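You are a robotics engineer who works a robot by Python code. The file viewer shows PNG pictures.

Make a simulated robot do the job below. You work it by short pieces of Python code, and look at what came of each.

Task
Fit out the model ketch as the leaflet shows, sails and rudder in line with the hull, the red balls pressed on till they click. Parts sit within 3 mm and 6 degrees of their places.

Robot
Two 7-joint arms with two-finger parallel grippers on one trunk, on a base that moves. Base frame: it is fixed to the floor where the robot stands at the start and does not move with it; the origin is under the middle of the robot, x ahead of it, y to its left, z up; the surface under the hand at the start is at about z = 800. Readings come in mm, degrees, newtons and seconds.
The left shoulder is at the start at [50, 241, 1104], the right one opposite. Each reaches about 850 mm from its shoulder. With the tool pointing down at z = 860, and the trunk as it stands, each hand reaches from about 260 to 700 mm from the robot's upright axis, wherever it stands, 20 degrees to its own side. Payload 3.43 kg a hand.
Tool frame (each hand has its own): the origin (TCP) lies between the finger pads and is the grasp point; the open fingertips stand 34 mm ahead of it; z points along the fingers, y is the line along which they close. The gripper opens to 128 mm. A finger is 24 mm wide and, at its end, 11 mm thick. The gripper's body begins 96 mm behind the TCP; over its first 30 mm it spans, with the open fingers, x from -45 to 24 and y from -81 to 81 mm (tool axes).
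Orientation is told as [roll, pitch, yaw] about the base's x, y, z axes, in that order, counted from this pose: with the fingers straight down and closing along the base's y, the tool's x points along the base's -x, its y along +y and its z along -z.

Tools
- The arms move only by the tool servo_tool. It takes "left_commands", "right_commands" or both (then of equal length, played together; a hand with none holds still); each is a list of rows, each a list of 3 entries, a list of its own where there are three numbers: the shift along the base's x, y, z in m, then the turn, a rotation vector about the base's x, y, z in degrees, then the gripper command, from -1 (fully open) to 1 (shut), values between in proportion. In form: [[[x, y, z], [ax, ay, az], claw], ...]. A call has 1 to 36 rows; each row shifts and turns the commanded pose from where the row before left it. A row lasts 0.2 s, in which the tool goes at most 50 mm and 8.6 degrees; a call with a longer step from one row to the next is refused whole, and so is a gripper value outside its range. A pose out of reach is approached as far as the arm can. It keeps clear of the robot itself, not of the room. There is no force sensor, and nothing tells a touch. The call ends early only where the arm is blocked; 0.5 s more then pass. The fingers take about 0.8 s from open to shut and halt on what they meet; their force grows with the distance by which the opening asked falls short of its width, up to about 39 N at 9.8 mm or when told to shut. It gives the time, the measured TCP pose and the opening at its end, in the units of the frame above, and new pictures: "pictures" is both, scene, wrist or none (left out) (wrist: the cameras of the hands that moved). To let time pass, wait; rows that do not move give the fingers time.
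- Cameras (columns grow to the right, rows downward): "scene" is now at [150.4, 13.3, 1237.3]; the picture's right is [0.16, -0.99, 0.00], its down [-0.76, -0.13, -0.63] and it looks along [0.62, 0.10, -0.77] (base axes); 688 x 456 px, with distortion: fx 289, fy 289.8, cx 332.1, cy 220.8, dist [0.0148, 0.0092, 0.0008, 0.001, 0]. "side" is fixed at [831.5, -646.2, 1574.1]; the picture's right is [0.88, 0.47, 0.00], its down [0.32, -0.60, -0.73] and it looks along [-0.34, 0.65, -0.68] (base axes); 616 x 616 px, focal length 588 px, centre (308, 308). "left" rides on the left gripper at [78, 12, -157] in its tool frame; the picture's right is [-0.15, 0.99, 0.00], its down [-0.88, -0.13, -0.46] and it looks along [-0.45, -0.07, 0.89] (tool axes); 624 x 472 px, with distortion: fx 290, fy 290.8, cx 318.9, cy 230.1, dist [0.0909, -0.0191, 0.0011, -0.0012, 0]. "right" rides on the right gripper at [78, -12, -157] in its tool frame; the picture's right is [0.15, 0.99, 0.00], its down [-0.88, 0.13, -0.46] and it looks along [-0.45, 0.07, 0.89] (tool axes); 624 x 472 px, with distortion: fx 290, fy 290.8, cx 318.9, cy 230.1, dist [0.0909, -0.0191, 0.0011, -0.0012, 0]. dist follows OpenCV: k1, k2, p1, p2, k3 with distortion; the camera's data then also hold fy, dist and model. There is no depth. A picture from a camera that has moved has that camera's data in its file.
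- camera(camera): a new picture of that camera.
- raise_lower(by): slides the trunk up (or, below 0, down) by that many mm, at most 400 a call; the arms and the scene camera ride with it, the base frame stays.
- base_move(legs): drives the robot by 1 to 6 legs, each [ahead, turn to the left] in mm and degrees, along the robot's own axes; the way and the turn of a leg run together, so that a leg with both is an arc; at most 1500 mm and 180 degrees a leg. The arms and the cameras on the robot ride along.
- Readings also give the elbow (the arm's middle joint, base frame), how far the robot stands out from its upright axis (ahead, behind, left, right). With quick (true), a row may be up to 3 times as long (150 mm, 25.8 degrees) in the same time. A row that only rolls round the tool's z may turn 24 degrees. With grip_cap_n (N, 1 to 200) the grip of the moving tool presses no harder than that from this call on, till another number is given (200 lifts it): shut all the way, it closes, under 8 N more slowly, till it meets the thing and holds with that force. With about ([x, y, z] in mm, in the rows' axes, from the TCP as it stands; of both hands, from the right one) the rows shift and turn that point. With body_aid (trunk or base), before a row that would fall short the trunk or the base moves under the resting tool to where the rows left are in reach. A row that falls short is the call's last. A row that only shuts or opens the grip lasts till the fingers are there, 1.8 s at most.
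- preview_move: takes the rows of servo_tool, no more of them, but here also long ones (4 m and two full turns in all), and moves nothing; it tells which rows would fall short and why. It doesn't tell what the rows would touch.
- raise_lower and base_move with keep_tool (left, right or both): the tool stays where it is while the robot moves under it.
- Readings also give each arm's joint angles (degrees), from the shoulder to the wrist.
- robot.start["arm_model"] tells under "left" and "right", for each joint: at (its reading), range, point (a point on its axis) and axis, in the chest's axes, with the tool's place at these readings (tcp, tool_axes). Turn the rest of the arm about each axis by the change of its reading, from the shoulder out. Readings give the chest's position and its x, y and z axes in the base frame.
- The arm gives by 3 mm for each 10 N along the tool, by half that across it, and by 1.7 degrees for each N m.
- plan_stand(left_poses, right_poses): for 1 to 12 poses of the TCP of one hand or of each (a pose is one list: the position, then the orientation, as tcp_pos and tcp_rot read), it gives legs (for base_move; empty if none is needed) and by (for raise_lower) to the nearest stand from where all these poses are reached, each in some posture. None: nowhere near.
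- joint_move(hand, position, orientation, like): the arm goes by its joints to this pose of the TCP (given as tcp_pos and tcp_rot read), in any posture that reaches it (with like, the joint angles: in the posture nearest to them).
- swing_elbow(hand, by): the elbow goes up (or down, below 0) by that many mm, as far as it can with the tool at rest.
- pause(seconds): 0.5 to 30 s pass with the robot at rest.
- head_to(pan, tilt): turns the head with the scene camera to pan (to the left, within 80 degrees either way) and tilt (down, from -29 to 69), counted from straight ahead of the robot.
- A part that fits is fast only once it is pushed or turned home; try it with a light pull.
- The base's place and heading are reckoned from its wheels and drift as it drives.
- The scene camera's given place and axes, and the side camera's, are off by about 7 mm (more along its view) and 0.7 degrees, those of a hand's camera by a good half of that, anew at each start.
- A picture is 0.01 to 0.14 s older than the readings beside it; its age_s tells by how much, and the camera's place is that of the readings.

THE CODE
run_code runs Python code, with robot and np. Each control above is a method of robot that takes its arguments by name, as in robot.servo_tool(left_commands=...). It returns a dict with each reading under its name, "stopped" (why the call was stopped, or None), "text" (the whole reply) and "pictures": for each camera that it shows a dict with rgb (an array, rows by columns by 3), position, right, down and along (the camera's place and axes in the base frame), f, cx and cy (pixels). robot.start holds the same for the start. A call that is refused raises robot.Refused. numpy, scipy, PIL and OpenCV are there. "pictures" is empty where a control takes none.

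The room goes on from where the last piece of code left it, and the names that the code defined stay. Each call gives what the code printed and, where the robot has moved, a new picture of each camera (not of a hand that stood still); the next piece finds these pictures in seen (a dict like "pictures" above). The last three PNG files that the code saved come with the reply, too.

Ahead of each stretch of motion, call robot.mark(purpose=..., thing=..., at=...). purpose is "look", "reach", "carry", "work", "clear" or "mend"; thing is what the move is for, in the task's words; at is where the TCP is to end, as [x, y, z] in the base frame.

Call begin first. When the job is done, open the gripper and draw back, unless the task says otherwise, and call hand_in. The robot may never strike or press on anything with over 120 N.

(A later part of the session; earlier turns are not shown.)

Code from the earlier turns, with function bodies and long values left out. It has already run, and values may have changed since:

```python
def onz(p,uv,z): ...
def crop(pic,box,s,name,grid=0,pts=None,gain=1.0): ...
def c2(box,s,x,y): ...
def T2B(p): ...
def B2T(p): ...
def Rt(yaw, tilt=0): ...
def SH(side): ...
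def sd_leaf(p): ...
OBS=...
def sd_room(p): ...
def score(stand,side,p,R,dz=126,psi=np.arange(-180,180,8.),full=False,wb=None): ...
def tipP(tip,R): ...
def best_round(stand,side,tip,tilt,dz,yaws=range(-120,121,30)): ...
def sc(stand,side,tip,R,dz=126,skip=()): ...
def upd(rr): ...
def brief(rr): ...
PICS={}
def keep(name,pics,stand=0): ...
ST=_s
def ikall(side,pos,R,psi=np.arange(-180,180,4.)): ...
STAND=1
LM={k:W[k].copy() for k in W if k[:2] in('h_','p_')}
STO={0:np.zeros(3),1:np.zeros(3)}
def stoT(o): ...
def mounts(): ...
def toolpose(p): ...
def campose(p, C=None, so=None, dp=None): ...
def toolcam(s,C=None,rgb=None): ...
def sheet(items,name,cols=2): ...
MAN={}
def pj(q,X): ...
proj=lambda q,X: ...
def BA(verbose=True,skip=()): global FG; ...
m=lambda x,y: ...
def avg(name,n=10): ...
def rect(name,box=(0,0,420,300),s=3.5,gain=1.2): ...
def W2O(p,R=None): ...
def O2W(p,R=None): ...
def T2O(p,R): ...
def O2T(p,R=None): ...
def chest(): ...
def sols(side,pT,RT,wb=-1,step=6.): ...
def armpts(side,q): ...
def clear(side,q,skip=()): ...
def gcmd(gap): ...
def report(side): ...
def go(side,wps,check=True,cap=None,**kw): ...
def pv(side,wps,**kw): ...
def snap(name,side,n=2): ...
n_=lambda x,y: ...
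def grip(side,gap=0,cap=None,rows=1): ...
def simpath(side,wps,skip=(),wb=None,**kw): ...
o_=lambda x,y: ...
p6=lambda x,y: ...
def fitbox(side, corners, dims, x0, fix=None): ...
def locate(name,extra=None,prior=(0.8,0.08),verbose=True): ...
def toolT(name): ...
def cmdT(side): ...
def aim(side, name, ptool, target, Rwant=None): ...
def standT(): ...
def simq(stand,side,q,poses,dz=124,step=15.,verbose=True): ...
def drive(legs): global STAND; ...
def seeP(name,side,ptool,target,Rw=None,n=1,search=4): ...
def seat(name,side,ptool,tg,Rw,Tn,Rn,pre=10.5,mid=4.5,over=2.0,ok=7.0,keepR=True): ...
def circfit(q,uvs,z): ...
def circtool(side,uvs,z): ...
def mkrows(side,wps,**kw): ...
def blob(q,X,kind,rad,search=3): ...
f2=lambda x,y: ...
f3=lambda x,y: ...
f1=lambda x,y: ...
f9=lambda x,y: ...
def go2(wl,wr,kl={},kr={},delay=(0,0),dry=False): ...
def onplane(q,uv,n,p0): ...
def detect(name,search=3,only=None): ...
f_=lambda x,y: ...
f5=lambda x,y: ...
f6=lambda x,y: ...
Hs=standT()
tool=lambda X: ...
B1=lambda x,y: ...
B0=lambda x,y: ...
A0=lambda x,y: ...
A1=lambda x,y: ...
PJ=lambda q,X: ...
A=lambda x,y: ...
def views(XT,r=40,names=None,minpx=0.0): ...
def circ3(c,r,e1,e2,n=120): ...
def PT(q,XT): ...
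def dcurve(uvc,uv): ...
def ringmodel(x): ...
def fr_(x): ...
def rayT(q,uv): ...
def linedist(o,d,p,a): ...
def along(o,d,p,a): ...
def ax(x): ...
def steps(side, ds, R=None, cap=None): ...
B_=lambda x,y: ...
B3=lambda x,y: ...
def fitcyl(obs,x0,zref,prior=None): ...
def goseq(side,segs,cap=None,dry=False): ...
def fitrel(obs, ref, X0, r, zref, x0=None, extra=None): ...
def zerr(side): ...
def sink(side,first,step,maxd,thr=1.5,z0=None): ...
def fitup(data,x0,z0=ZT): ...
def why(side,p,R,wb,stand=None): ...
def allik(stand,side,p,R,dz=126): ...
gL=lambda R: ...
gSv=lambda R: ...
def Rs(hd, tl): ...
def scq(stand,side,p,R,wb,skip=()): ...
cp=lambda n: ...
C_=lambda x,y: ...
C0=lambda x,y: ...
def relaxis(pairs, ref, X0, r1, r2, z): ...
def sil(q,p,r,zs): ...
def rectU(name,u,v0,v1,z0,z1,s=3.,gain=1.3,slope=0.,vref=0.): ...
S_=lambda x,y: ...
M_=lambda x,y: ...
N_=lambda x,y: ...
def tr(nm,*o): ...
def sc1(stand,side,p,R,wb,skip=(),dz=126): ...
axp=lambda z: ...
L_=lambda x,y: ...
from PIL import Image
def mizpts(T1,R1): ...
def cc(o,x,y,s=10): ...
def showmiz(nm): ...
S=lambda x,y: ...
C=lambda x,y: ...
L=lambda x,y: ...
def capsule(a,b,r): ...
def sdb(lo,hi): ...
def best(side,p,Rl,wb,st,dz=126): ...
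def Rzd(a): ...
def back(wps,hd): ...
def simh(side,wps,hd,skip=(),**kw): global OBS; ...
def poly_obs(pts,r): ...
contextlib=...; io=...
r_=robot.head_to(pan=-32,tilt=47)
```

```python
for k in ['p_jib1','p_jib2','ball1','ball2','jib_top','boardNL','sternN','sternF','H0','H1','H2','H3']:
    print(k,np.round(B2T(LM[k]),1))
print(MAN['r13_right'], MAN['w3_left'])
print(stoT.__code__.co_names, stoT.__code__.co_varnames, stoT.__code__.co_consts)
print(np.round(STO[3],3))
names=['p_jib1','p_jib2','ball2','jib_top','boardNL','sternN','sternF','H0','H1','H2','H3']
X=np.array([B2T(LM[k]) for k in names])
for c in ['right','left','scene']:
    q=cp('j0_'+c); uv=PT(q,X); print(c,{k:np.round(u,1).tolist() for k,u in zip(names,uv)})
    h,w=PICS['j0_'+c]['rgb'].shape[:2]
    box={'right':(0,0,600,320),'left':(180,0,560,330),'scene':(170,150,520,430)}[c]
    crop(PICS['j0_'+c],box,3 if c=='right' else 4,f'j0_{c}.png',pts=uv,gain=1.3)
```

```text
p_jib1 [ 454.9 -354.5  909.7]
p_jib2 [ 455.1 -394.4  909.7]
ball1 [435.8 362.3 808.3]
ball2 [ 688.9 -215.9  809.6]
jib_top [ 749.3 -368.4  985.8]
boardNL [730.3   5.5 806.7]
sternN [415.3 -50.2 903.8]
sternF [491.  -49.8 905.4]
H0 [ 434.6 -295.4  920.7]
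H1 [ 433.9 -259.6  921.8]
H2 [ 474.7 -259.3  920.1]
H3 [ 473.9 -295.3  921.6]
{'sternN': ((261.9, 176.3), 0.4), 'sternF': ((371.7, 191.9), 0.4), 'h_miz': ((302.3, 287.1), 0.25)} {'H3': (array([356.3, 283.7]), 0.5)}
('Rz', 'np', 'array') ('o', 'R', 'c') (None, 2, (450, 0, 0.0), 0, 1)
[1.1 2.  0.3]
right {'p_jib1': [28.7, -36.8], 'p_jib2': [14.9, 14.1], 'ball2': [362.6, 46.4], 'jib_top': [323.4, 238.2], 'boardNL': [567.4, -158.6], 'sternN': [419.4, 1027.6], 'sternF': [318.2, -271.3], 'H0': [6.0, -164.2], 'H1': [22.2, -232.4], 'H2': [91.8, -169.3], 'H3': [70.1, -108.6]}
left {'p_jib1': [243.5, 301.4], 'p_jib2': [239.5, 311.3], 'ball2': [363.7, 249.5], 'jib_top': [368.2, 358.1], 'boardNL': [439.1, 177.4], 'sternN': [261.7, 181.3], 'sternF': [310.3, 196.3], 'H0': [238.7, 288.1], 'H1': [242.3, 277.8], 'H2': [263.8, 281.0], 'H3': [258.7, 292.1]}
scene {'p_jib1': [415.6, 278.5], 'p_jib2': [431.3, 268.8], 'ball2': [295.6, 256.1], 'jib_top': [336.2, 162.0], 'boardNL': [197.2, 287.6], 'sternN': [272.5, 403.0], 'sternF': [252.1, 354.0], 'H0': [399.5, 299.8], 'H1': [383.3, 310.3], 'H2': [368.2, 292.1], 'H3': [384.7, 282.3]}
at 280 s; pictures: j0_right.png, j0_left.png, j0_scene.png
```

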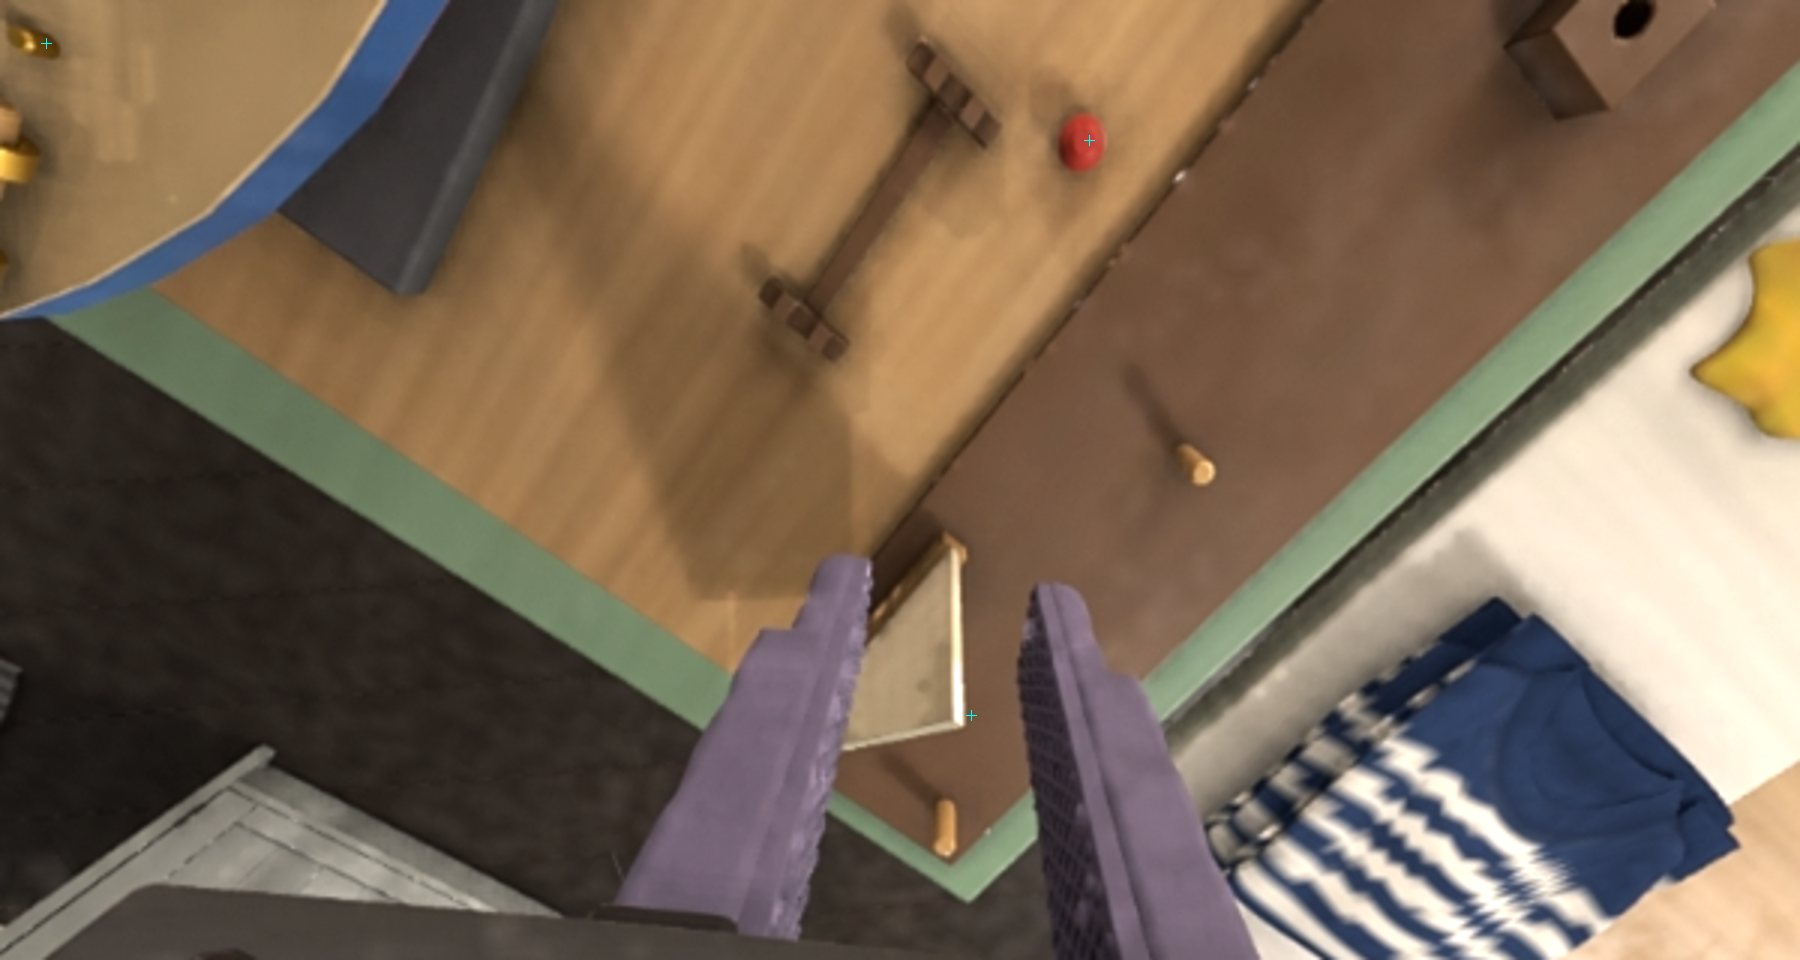

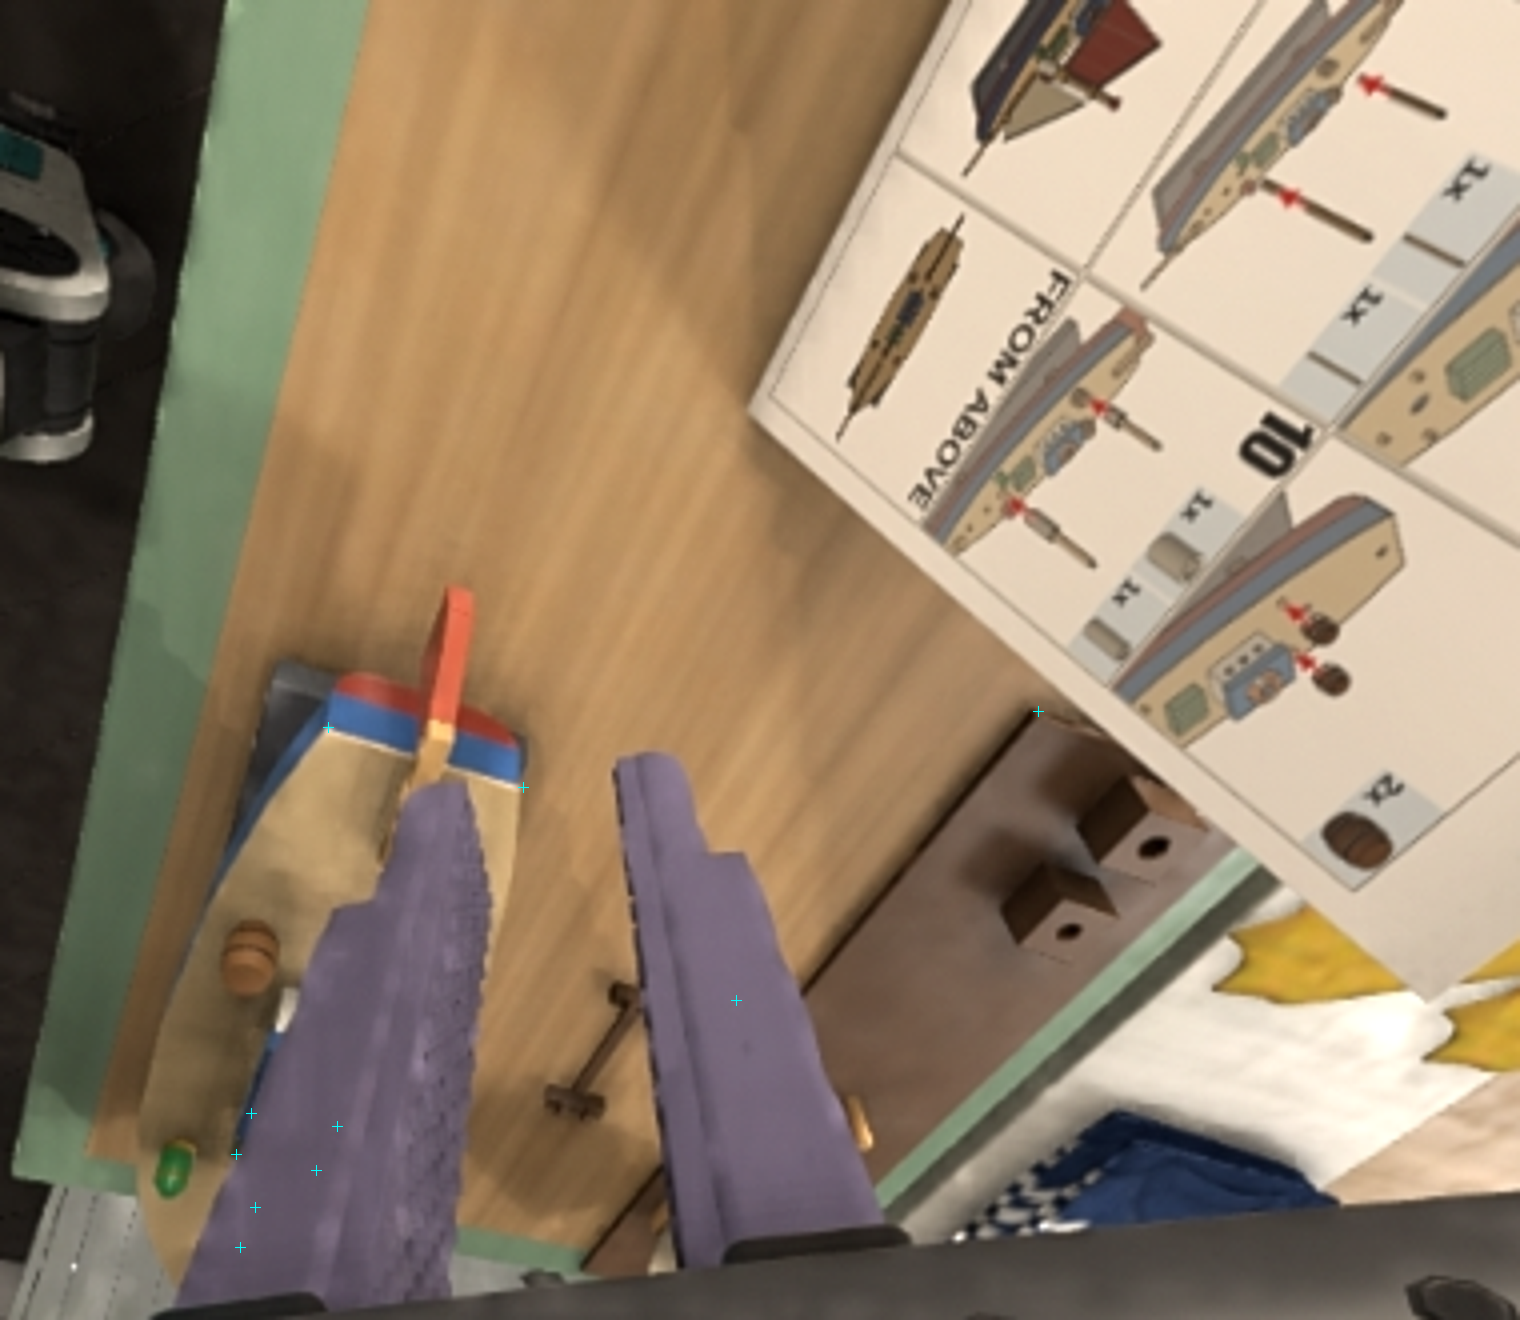

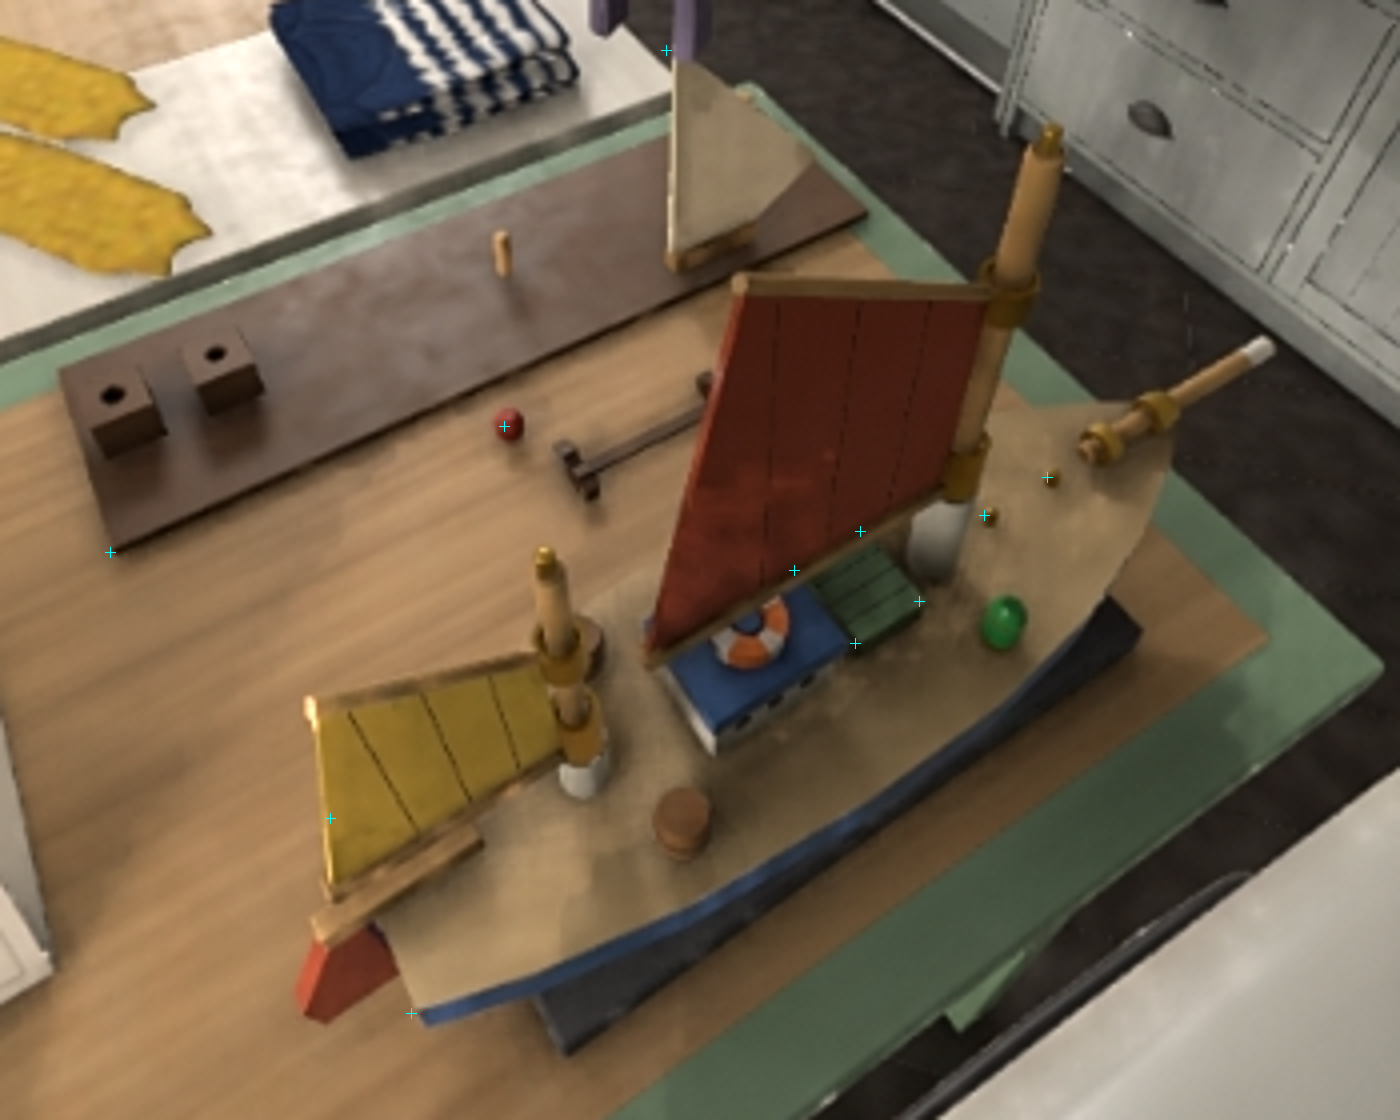

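```python
from scipy.optimize import least_squares
ob={'j0_right':{'p_jib2':(c2((0,0),3,35,42),0.7),'ball2':(c2((0,0),3,1082,143),0.5),'jib_top':(c2((0,0),3,959,722),1.0)},
    'j0_left':{'sternN':(c2((180,0),4,330,728),0.7),'sternF':(c2((180,0),4,520,785),0.7),'boardNL':(c2((180,0),4,1035,712),0.7)},
    'j0_scene':{k:(c2((170,150),4,*v),0.9) for k,v in dict(p_jib1=(990,517),p_jib2=(1052,478),ball2=(509,425),boardNL=(115,548),sternN=(418,1012),H0=(923,598),H1=(858,640)).items()}}
def fitsto(ob,verbose=True):
    keep=STO[4].copy()
    def res(x,w=True):
        STO[4]=x; r=[]
        for n,d in ob.items():
            q=cp(n)
            for k,(uv,s) in d.items():
                X=B2T(LM[k]) if isinstance(k,str) else np.array(k,float)
                r+=list((PT(q,np.array([X]))[0]-uv)/(s if w else 1))
        return np.array(r)
    s=least_squares(res,keep)
    if verbose: print(np.round(s.x,3), np.round(res(s.x,False),1).tolist())
    STO[4]=keep
    return s.x
x_all=fitsto(ob)
for n in ob: fitsto({n:ob[n]})
STO[4]=x_all
report('right')
Hs=(lambda p:(p[0],p[1],None))(O2T(np.array([143.9,3.2,0.])))
print(Hs, 9.2-10.15+x_all[2])
```

```text
[1.4 3.3 0.5] [0.3, -0.1, 0.3, 0.4, 0.7, -1.2, -0.8, 0.2, 0.2, 1.2, -0.1, 1.0, -0.1, 0.2, 0.1, 0.3, -0.0, 0.2, 0.2, 0.6, -0.7, 0.3, 0.4, 1.2, 0.4, 1.2]
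[1.8 3.7 0.5] [-0.1, 0.0, -0.0, 0.3, 0.5, -1.3]
[1.7 2.1 0.4] [-0.7, -0.4, 0.4, 0.5, 0.4, 0.1]
[0.7 3.9 0.4] [-0.3, -0.4, -0.1, -0.4, -0.1, -0.1, 0.2, 0.4, -0.3, -0.4, 0.3, 0.5, 0.4, 0.5]
right t 279.8 T [ 714.6 -333.  1061.7] err [-1.   0.   1.7] [0.17, -0.03, -0.01] gap 35.8 q [110.6, 37.9, -115.2, 67.7, -70.1, 84.8, -95.9] elb [ 433.1 -445.3 1313.6] chest z 1231.5
(np.float64(143.6733067379213), np.float64(-22.014777347704634), None) -0.42078958878151185
at 280 s; pictures: none, as the robot has not moved
```

```python
Hs=(143.7,-22.0,-0.42); S0=np.array([Hs[0],Hs[1],0.])
vs=views([749,-404,815],r=40)
print(vs[:25] if isinstance(vs,list) else vs)
```

```text
[(246, 'r1_right', [341.0, 279.0], [556.0, -393.0, 968.0]), (289, 'r0_right', [337.0, 246.0], [544.0, -389.0, 1018.0]), (365, 'z2_left', [290.0, 287.0], [820.0, -116.0, 1028.0]), (366, 'y0_left', [290.0, 287.0], [820.0, -115.0, 1029.0]), (366, 'z3_left', [290.0, 287.0], [820.0, -115.0, 1029.0]), (382, 'a2_left', [328.0, 305.0], [779.0, -150.0, 1098.0]), (382, 'a3_left', [327.0, 305.0], [780.0, -150.0, 1098.0]), (422, 'z1_left', [294.0, 256.0], [820.0, -96.0, 1095.0]), (429, 'j0_right', [303.0, 199.0], [667.0, -272.0, 1215.0]), (432, 'a1_left', [325.0, 277.0], [780.0, -147.0, 1161.0]), (448, 'h10_left', [613.0, 245.0], [467.0, -201.0, 1096.0]), (451, 'h9_left', [608.0, 243.0], [467.0, -201.0, 1102.0]), (460, 'h8_left', [593.0, 237.0], [467.0, -198.0, 1115.0]), (465, 'r4b_right', [285.0, 301.0], [377.0, -296.0, 1073.0]), (468, 'r4a_right', [285.0, 299.0], [377.0, -296.0, 1078.0]), (473, 'r3_right', [286.0, 295.0], [376.0, -297.0, 1085.0]), (485, 'w8_left', [589.0, 287.0], [465.0, -137.0, 1105.0]), (486, 'r2_right', [286.0, 283.0], [377.0, -293.0, 1108.0]), (488, 'w7_left', [586.0, 285.0], [465.0, -138.0, 1110.0]),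 (489, 'w4_left', [578.0, 284.0], [467.0, -138.0, 1113.0]), (492, 'w5_left', [579.0, 284.0], [465.0, -137.0, 1115.0]), (492, 'w6_left', [579.0, 284.0], [465.0, -137.0, 1115.0]), (494, 'w3_left', [582.0, 274.0], [466.0, -136.0, 1119.0]), (526, 'n1_left', [308.0, 310.0], [823.0, 35.0, 1094.0]), (526, 'n2_left', [308.0, 310.0], [822.0, 36.0, 1094.0])]
at 280 s; pictures: none, as the robot has not moved
```

```python
ims=[]
for n in ['r1_right','r0_right','j0_right','h8_left','y4_left','r4b_right','y0_scene','j0_side','y6_side']:
    try:
        q=cp(n); uv=PT(q,np.array([[749,-404,815.]]))[0]
        r=45 if n in('r1_right','r0_right') else 30
        crop(PICS[n],(int(uv[0]-r),int(uv[1]-r),int(uv[0]+r),int(uv[1]+r)),480/(2*r),'t.png',gain=1.5)
        ims.append(Image.open('t.png').copy())
    except Exception as e: print(n,e)
sheet(ims,'jibs.png',3)
```

```text
at 280 s; pictures: t.png, jibs.png
```

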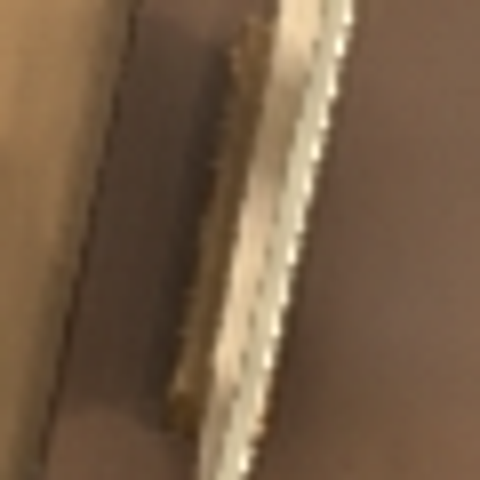

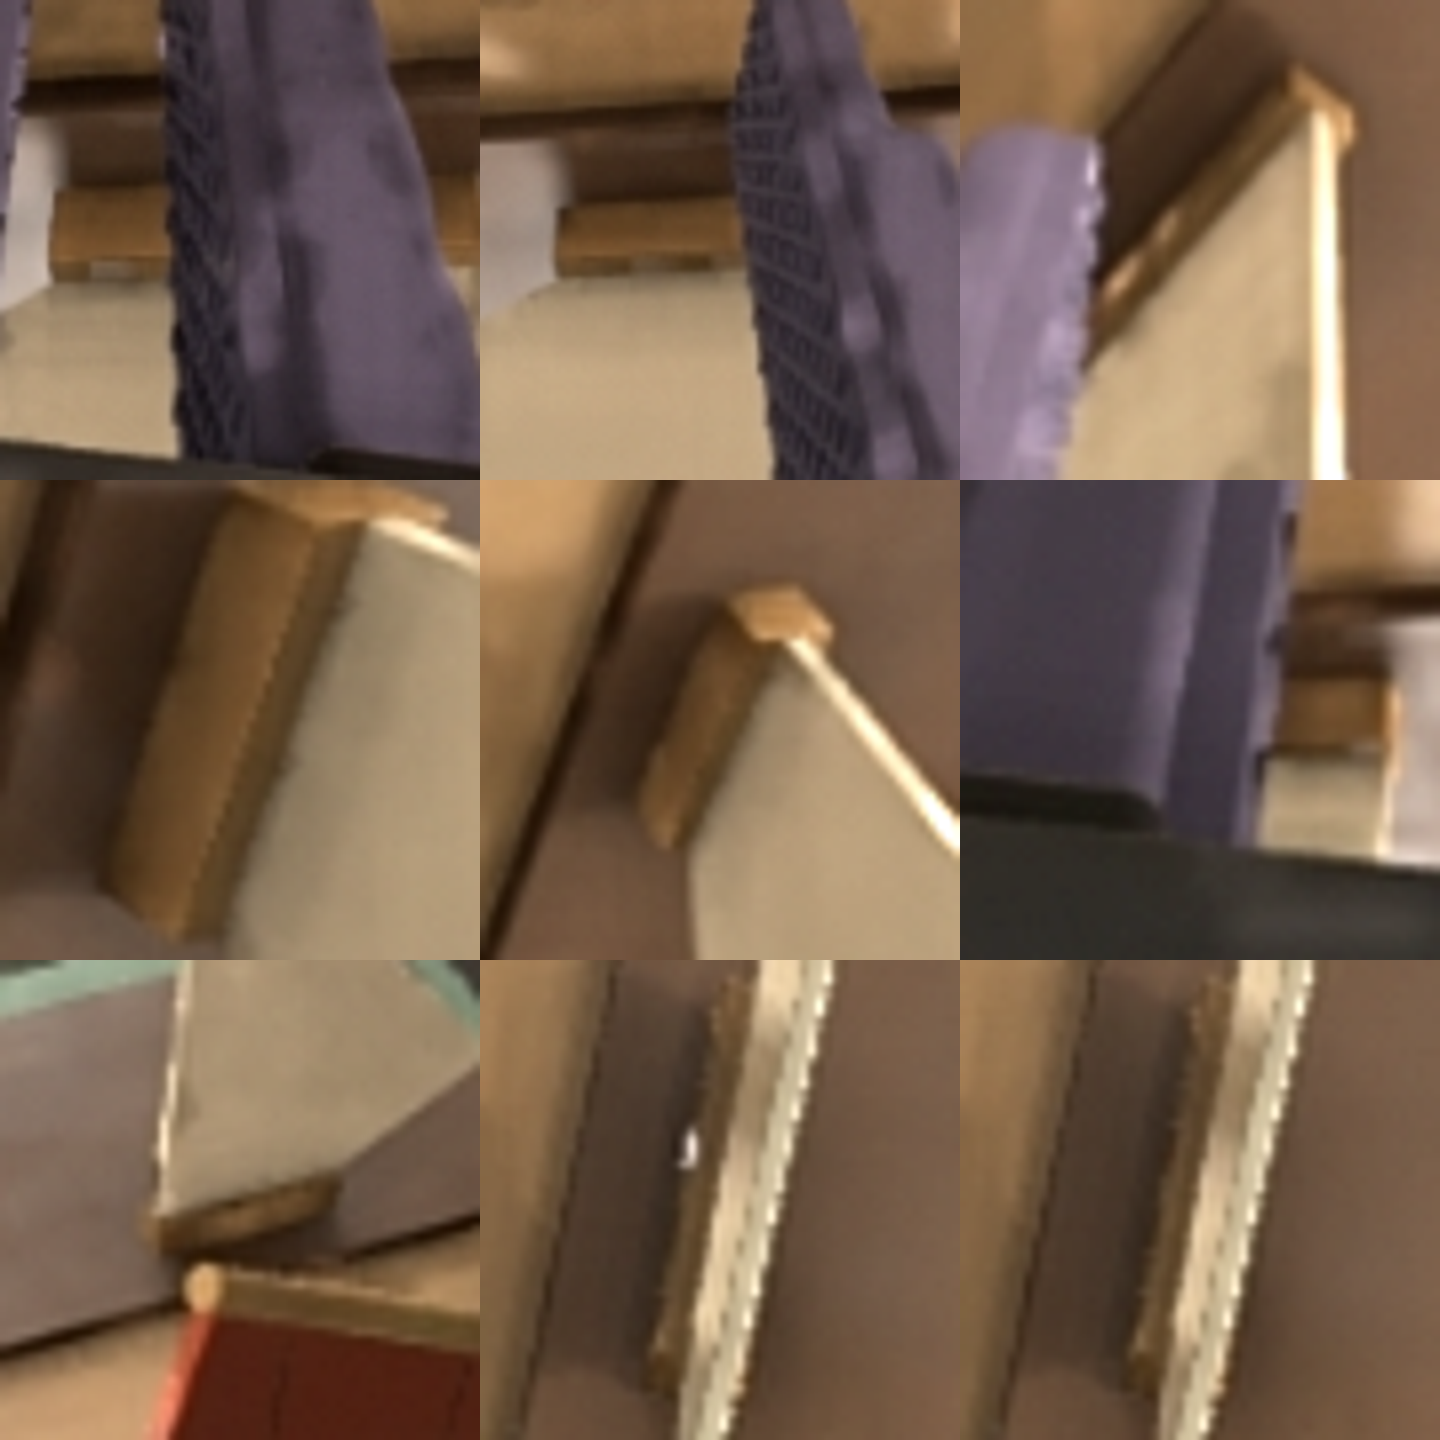

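```python
ims=[]
for n in ['r1_right','r0_right','r4b_right','r3_right','r2_right','h8_left']:
    im=rectU(n,743.5,-450,-360,800,835,s=9,gain=1.7)
    ims.append(im)
print(type(ims[0]), ims[0].size)
sheet(ims,'jibs.png',2)
```

```text
<class 'PIL.Image.Image'> (810, 315)
at 280 s; pictures: jibs.png
```

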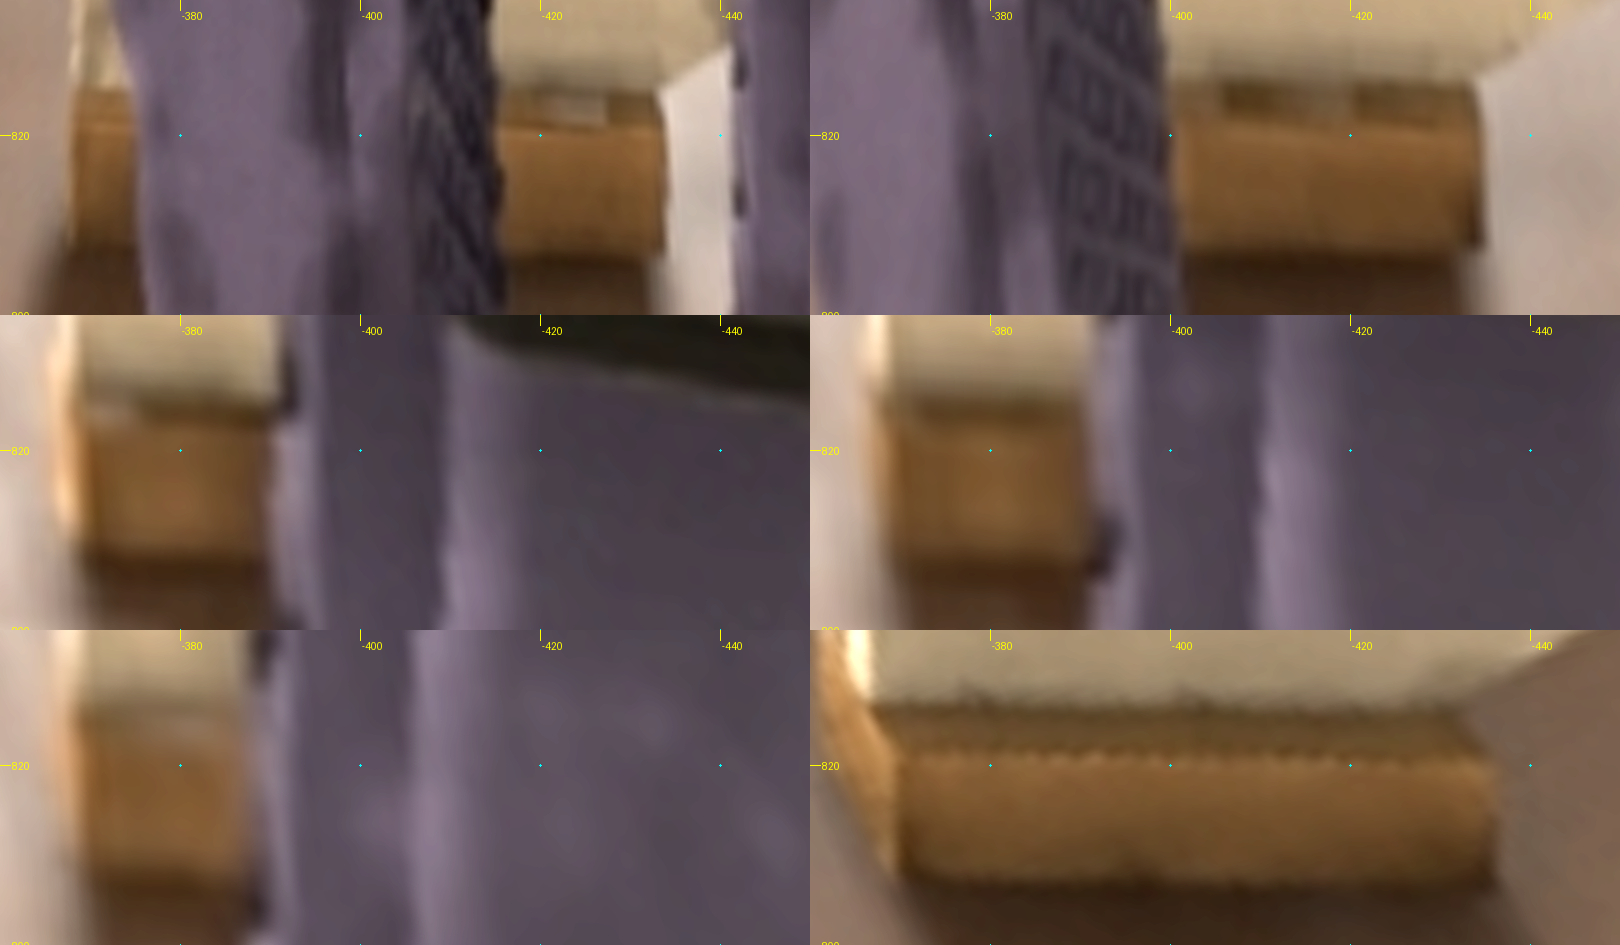

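```python
crop(PICS['j0_side'],(410,445,480,612),6,'a.png',gain=1.1)
pre=np.array([749.0,-402.0,1010.])
w=[(np.array([738,-385,1045.]),Rt(-82)),(pre,Rt(-90))]
simpath('right',w,skip=('jib',))
robot.mark(purpose='reach',thing='jib',at=W2O(T2B(np.array([749,-401.4,935.]))).tolist())
go('right',w,v=30,gap=30)
snap('j1','right'); snap('j1','side'); snap('j1','scene')
q=cp('j1_right')
pts=np.array([[749.3,-368.4,985.8],[749.3,-368.5,821],[743.5,-368.5,806.5],[755,-368.5,806.5],[749,-488,855]])
uv=PT(q,pts); print(uv)
crop(PICS['j1_right'],(240,130,400,330),6,'j1_right.png',pts=uv,gain=1.2)
```

```text
[ 718.9 -340.8 1057.8] [ 110.3   37.5 -115.8   65.6  -69.8   84.8  -94.3] mastM 138
[ 732.3 -371.8 1048.8] [ 107.8   37.1 -115.6   58.3  -70.2   85.3  -87.1] mastM 134
[ 745.4 -396.5 1021.3] [ 104.3   35.3 -118.    50.6  -68.5   82.8  -82.1] mastM 122
[ 749. -402. 1010.] [ 102.5   34.8 -117.4   48.3  -68.8   82.2  -80.9] mastM 115
[ 749. -402. 1010.] [ 102.5   34.8 -117.4   48.3  -68.8   82.2  -80.9] mastM 115
right t 281.4 T [ 749.  -402.3 1013. ] err [ 0.  -0.3  3. ] [0.3, -0.3, -0.32] gap 29.7 q [102.6, 35.4, -116.7, 49.0, -69.2, 82.4, -80.5] elb [ 451.4 -433.8 1279.6] chest z 1231.5
[[321.9 159.9]
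 [319.9 124. ]
 [314.8 121.5]
 [324.6 123. ]
 [306.1 232.1]]
at 281 s; pictures: scene, right, side, a.png, j1_right.png
```

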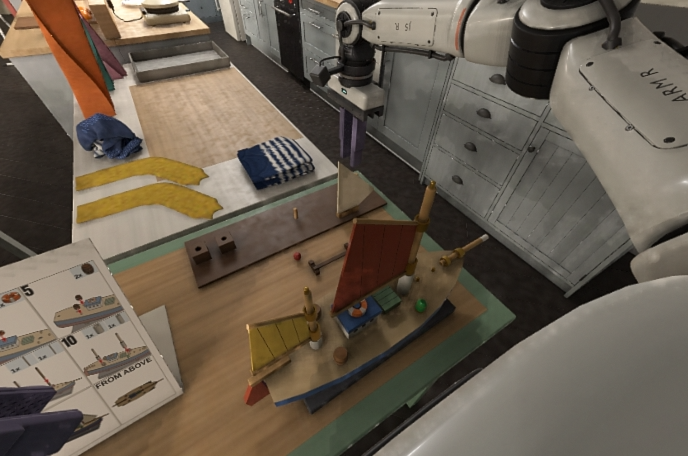

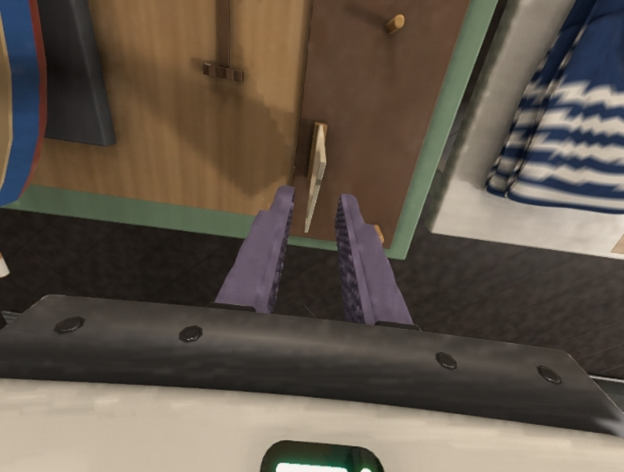

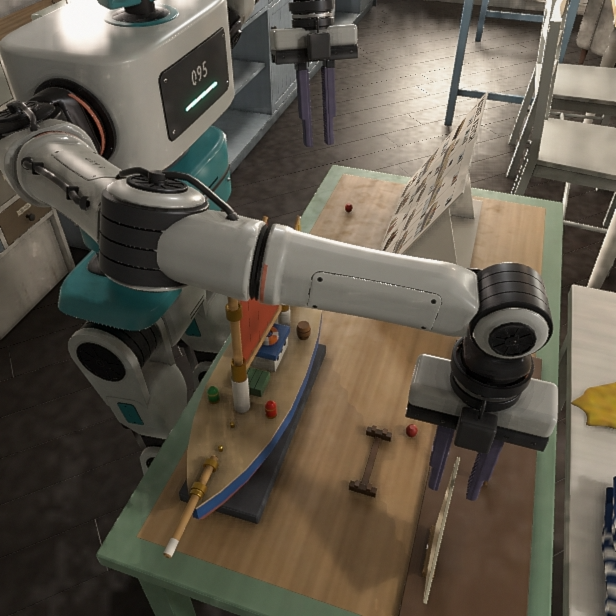

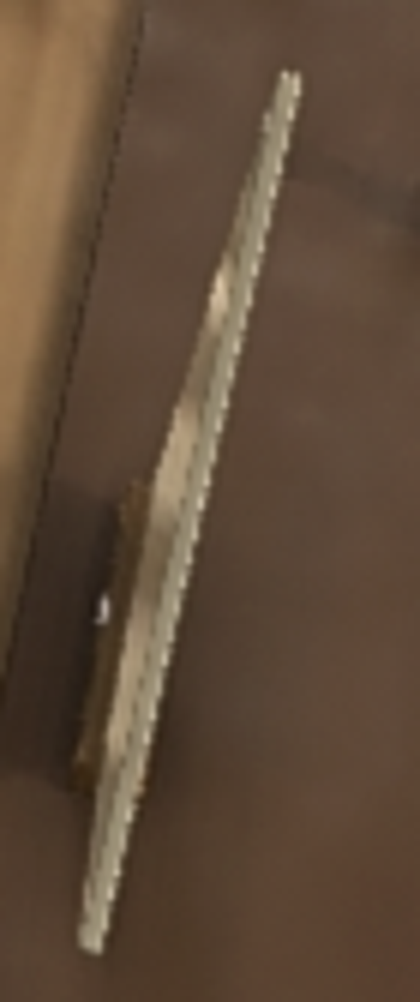

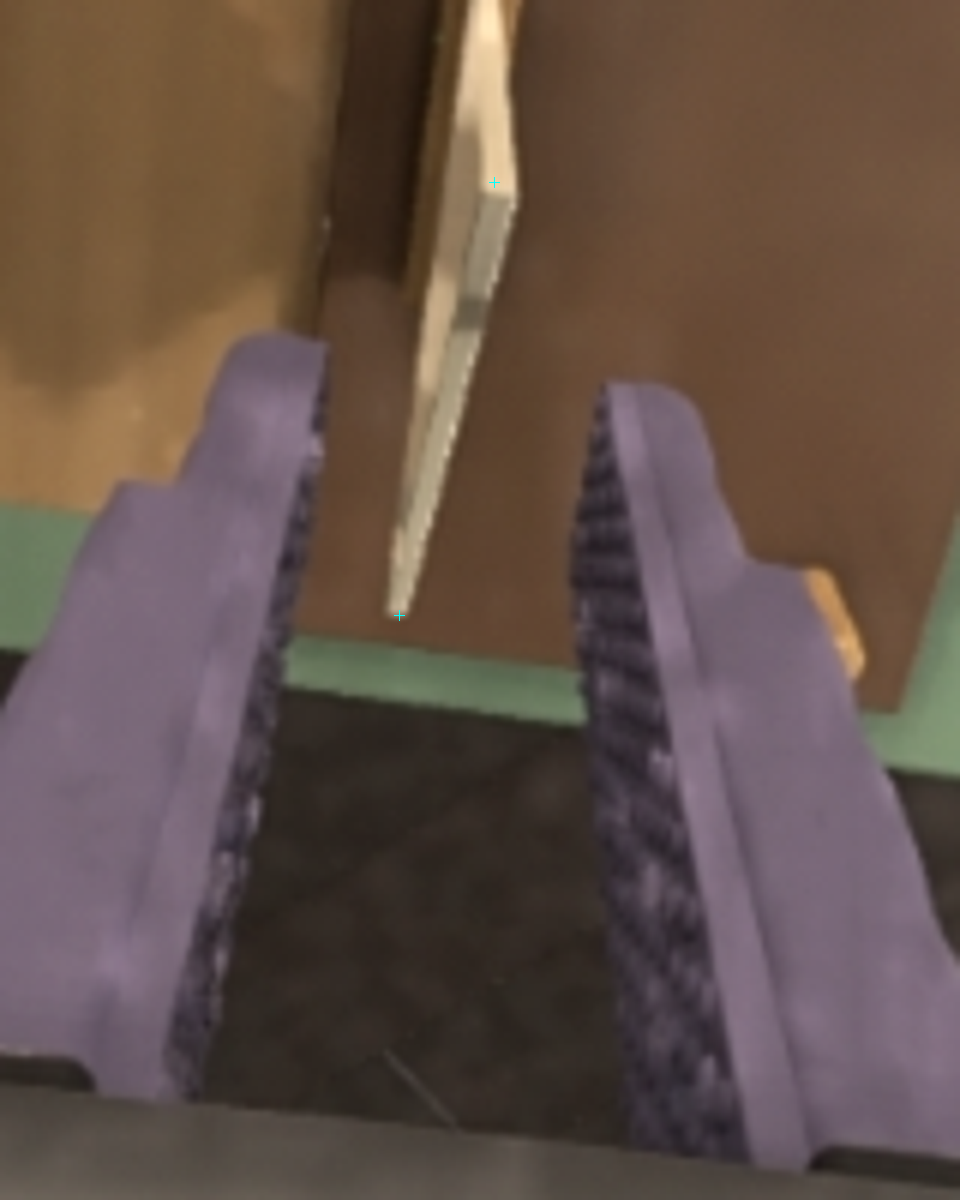

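```python
tr('top',('j1_right',c2((240,130),6,499,191)),('j0_side',c2((410,445),6,291,75)),('j0_right',c2((0,0),3,959,722)))
tr('tack',('j1_right',c2((240,130),6,398,612)),('j0_side',c2((410,445),6,91,946)))
w=[(np.array([749.4,-401.4,933.]),Rt(-89.8))]
go('right',w,v=25,gap=18)
snap('j2','right')
T,R=toolT('j2_right'); print(T,np.round(R,3).tolist())
q=cp('j2_right')
pts=np.array([[749.5,-368.8,986.5],[749.3,-368.5,821],[743.5,-368.5,806.5],[755,-368.5,806.5]])
uv=PT(q,pts); print(uv)
crop(PICS['j2_right'],(260,60,380,260),6,'j2_right.png',pts=uv,gain=1.2)
```

```text
top [ 749.3 -368.8  987.9] [0.5 0.1 0.5]
tack [ 748.  -485.4  858.5] [0.5 0.5]
right t 282.9 T [ 749.5 -402.3  937.5] err [ 0.1 -0.9  4.5] [0.2, -0.0, 0.08] gap 17.8 q [94.2, 34.4, -116.3, 47.0, -70.4, 75.2, -81.6] elb [ 460.7 -429.5 1240.4] chest z 1231.5
[ 749.6 -403.   937. ] [[-0.006, 1.0, -0.001], [1.0, 0.006, 0.003], [0.003, -0.001, -1.0]]
[[324.6 206.8]
 [321.3 134.6]
 [315.  130.9]
 [327.2 132.9]]
at 283 s; pictures: scene, right, side, j2_right.png
```

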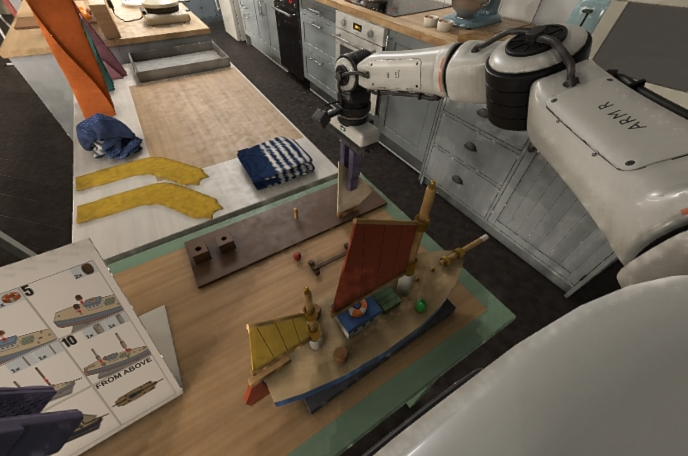

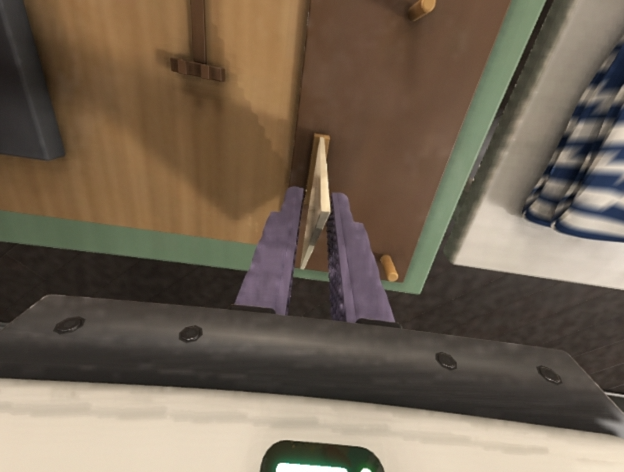

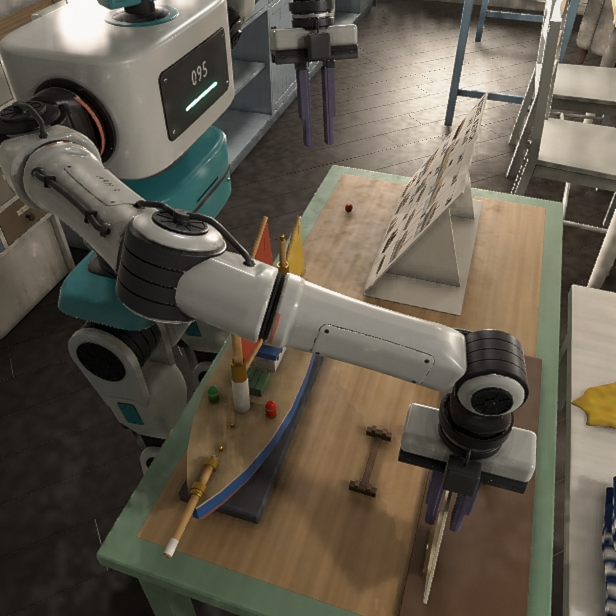

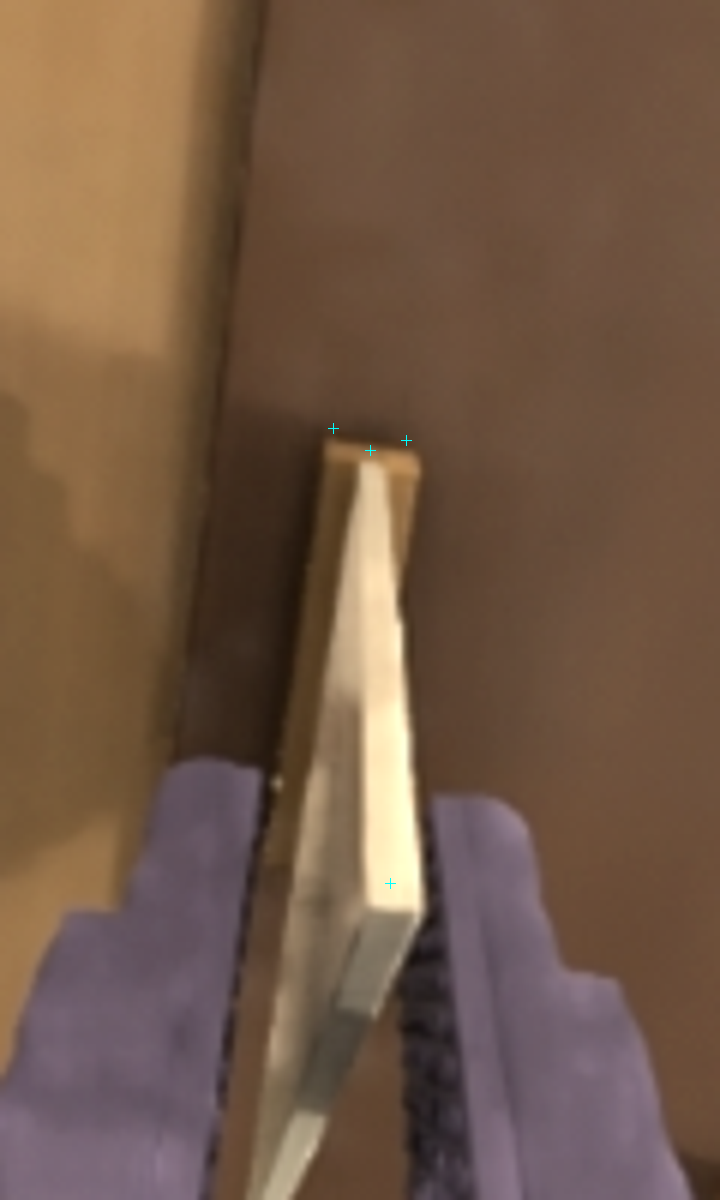

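```python
grip('right',0,cap=30)
snap('j3','right'); snap('j3','scene'); snap('j3','side')
Tj,Rj=toolT('j3_right'); print(Tj,np.round(Rj,3).tolist())
o=(260,60)
q=cp('j2_right')
for nm,xy,z in [('bl',(327,439),806.5),('br',(420,454),806.5),('tl',(326,458),820.7),('tr',(419,474),820.7),('edge',(372,463),820.7),('top',(393,910),988)]:
    print(nm,np.round(B2T(onz(q,c2(o,6,*xy),z)),1))
tr('top',('j1_right',c2((240,130),6,499,191)),('j2_right',c2(o,6,393,910)),('j0_right',c2((0,0),3,959,722)))
a=crop(PICS['j2_right'],(300,120,345,225),10,'a.png',gain=1.2)
b=crop(PICS['j3_right'],(300,120,345,225),10,'b.png',gain=1.2)
sheet([Image.open('a.png').copy(),Image.open('b.png').copy()],'ab.png',2)
```

```text
right t 284.1 T [ 749.2 -402.1  937.4] err [-0.2 -0.7  4.4] [0.3, -0.0, 0.08] gap 2.9 q [94.3, 34.6, -116.4, 47.3, -70.4, 75.1, -81.4] elb [ 457.7 -430.7 1244.2] chest z 1231.5
[ 749.3 -402.7  936.9] [[-0.005, 1.0, -0.001], [1.0, 0.005, 0.005], [0.005, -0.001, -1.0]]
bl [ 742.8 -370.1  806.5]
br [ 757.4 -370.2  806.5]
tl [ 742.9 -370.6  820.7]
tr [ 756.9 -370.8  820.7]
edge [ 749.8 -370.3  820.7]
top [ 749.8 -369.9  988. ]
top [ 749.7 -369.7  986.6] [0.7 0.8 0.4]
at 284 s; pictures: scene, right, side, a.png, b.png, ab.png
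```

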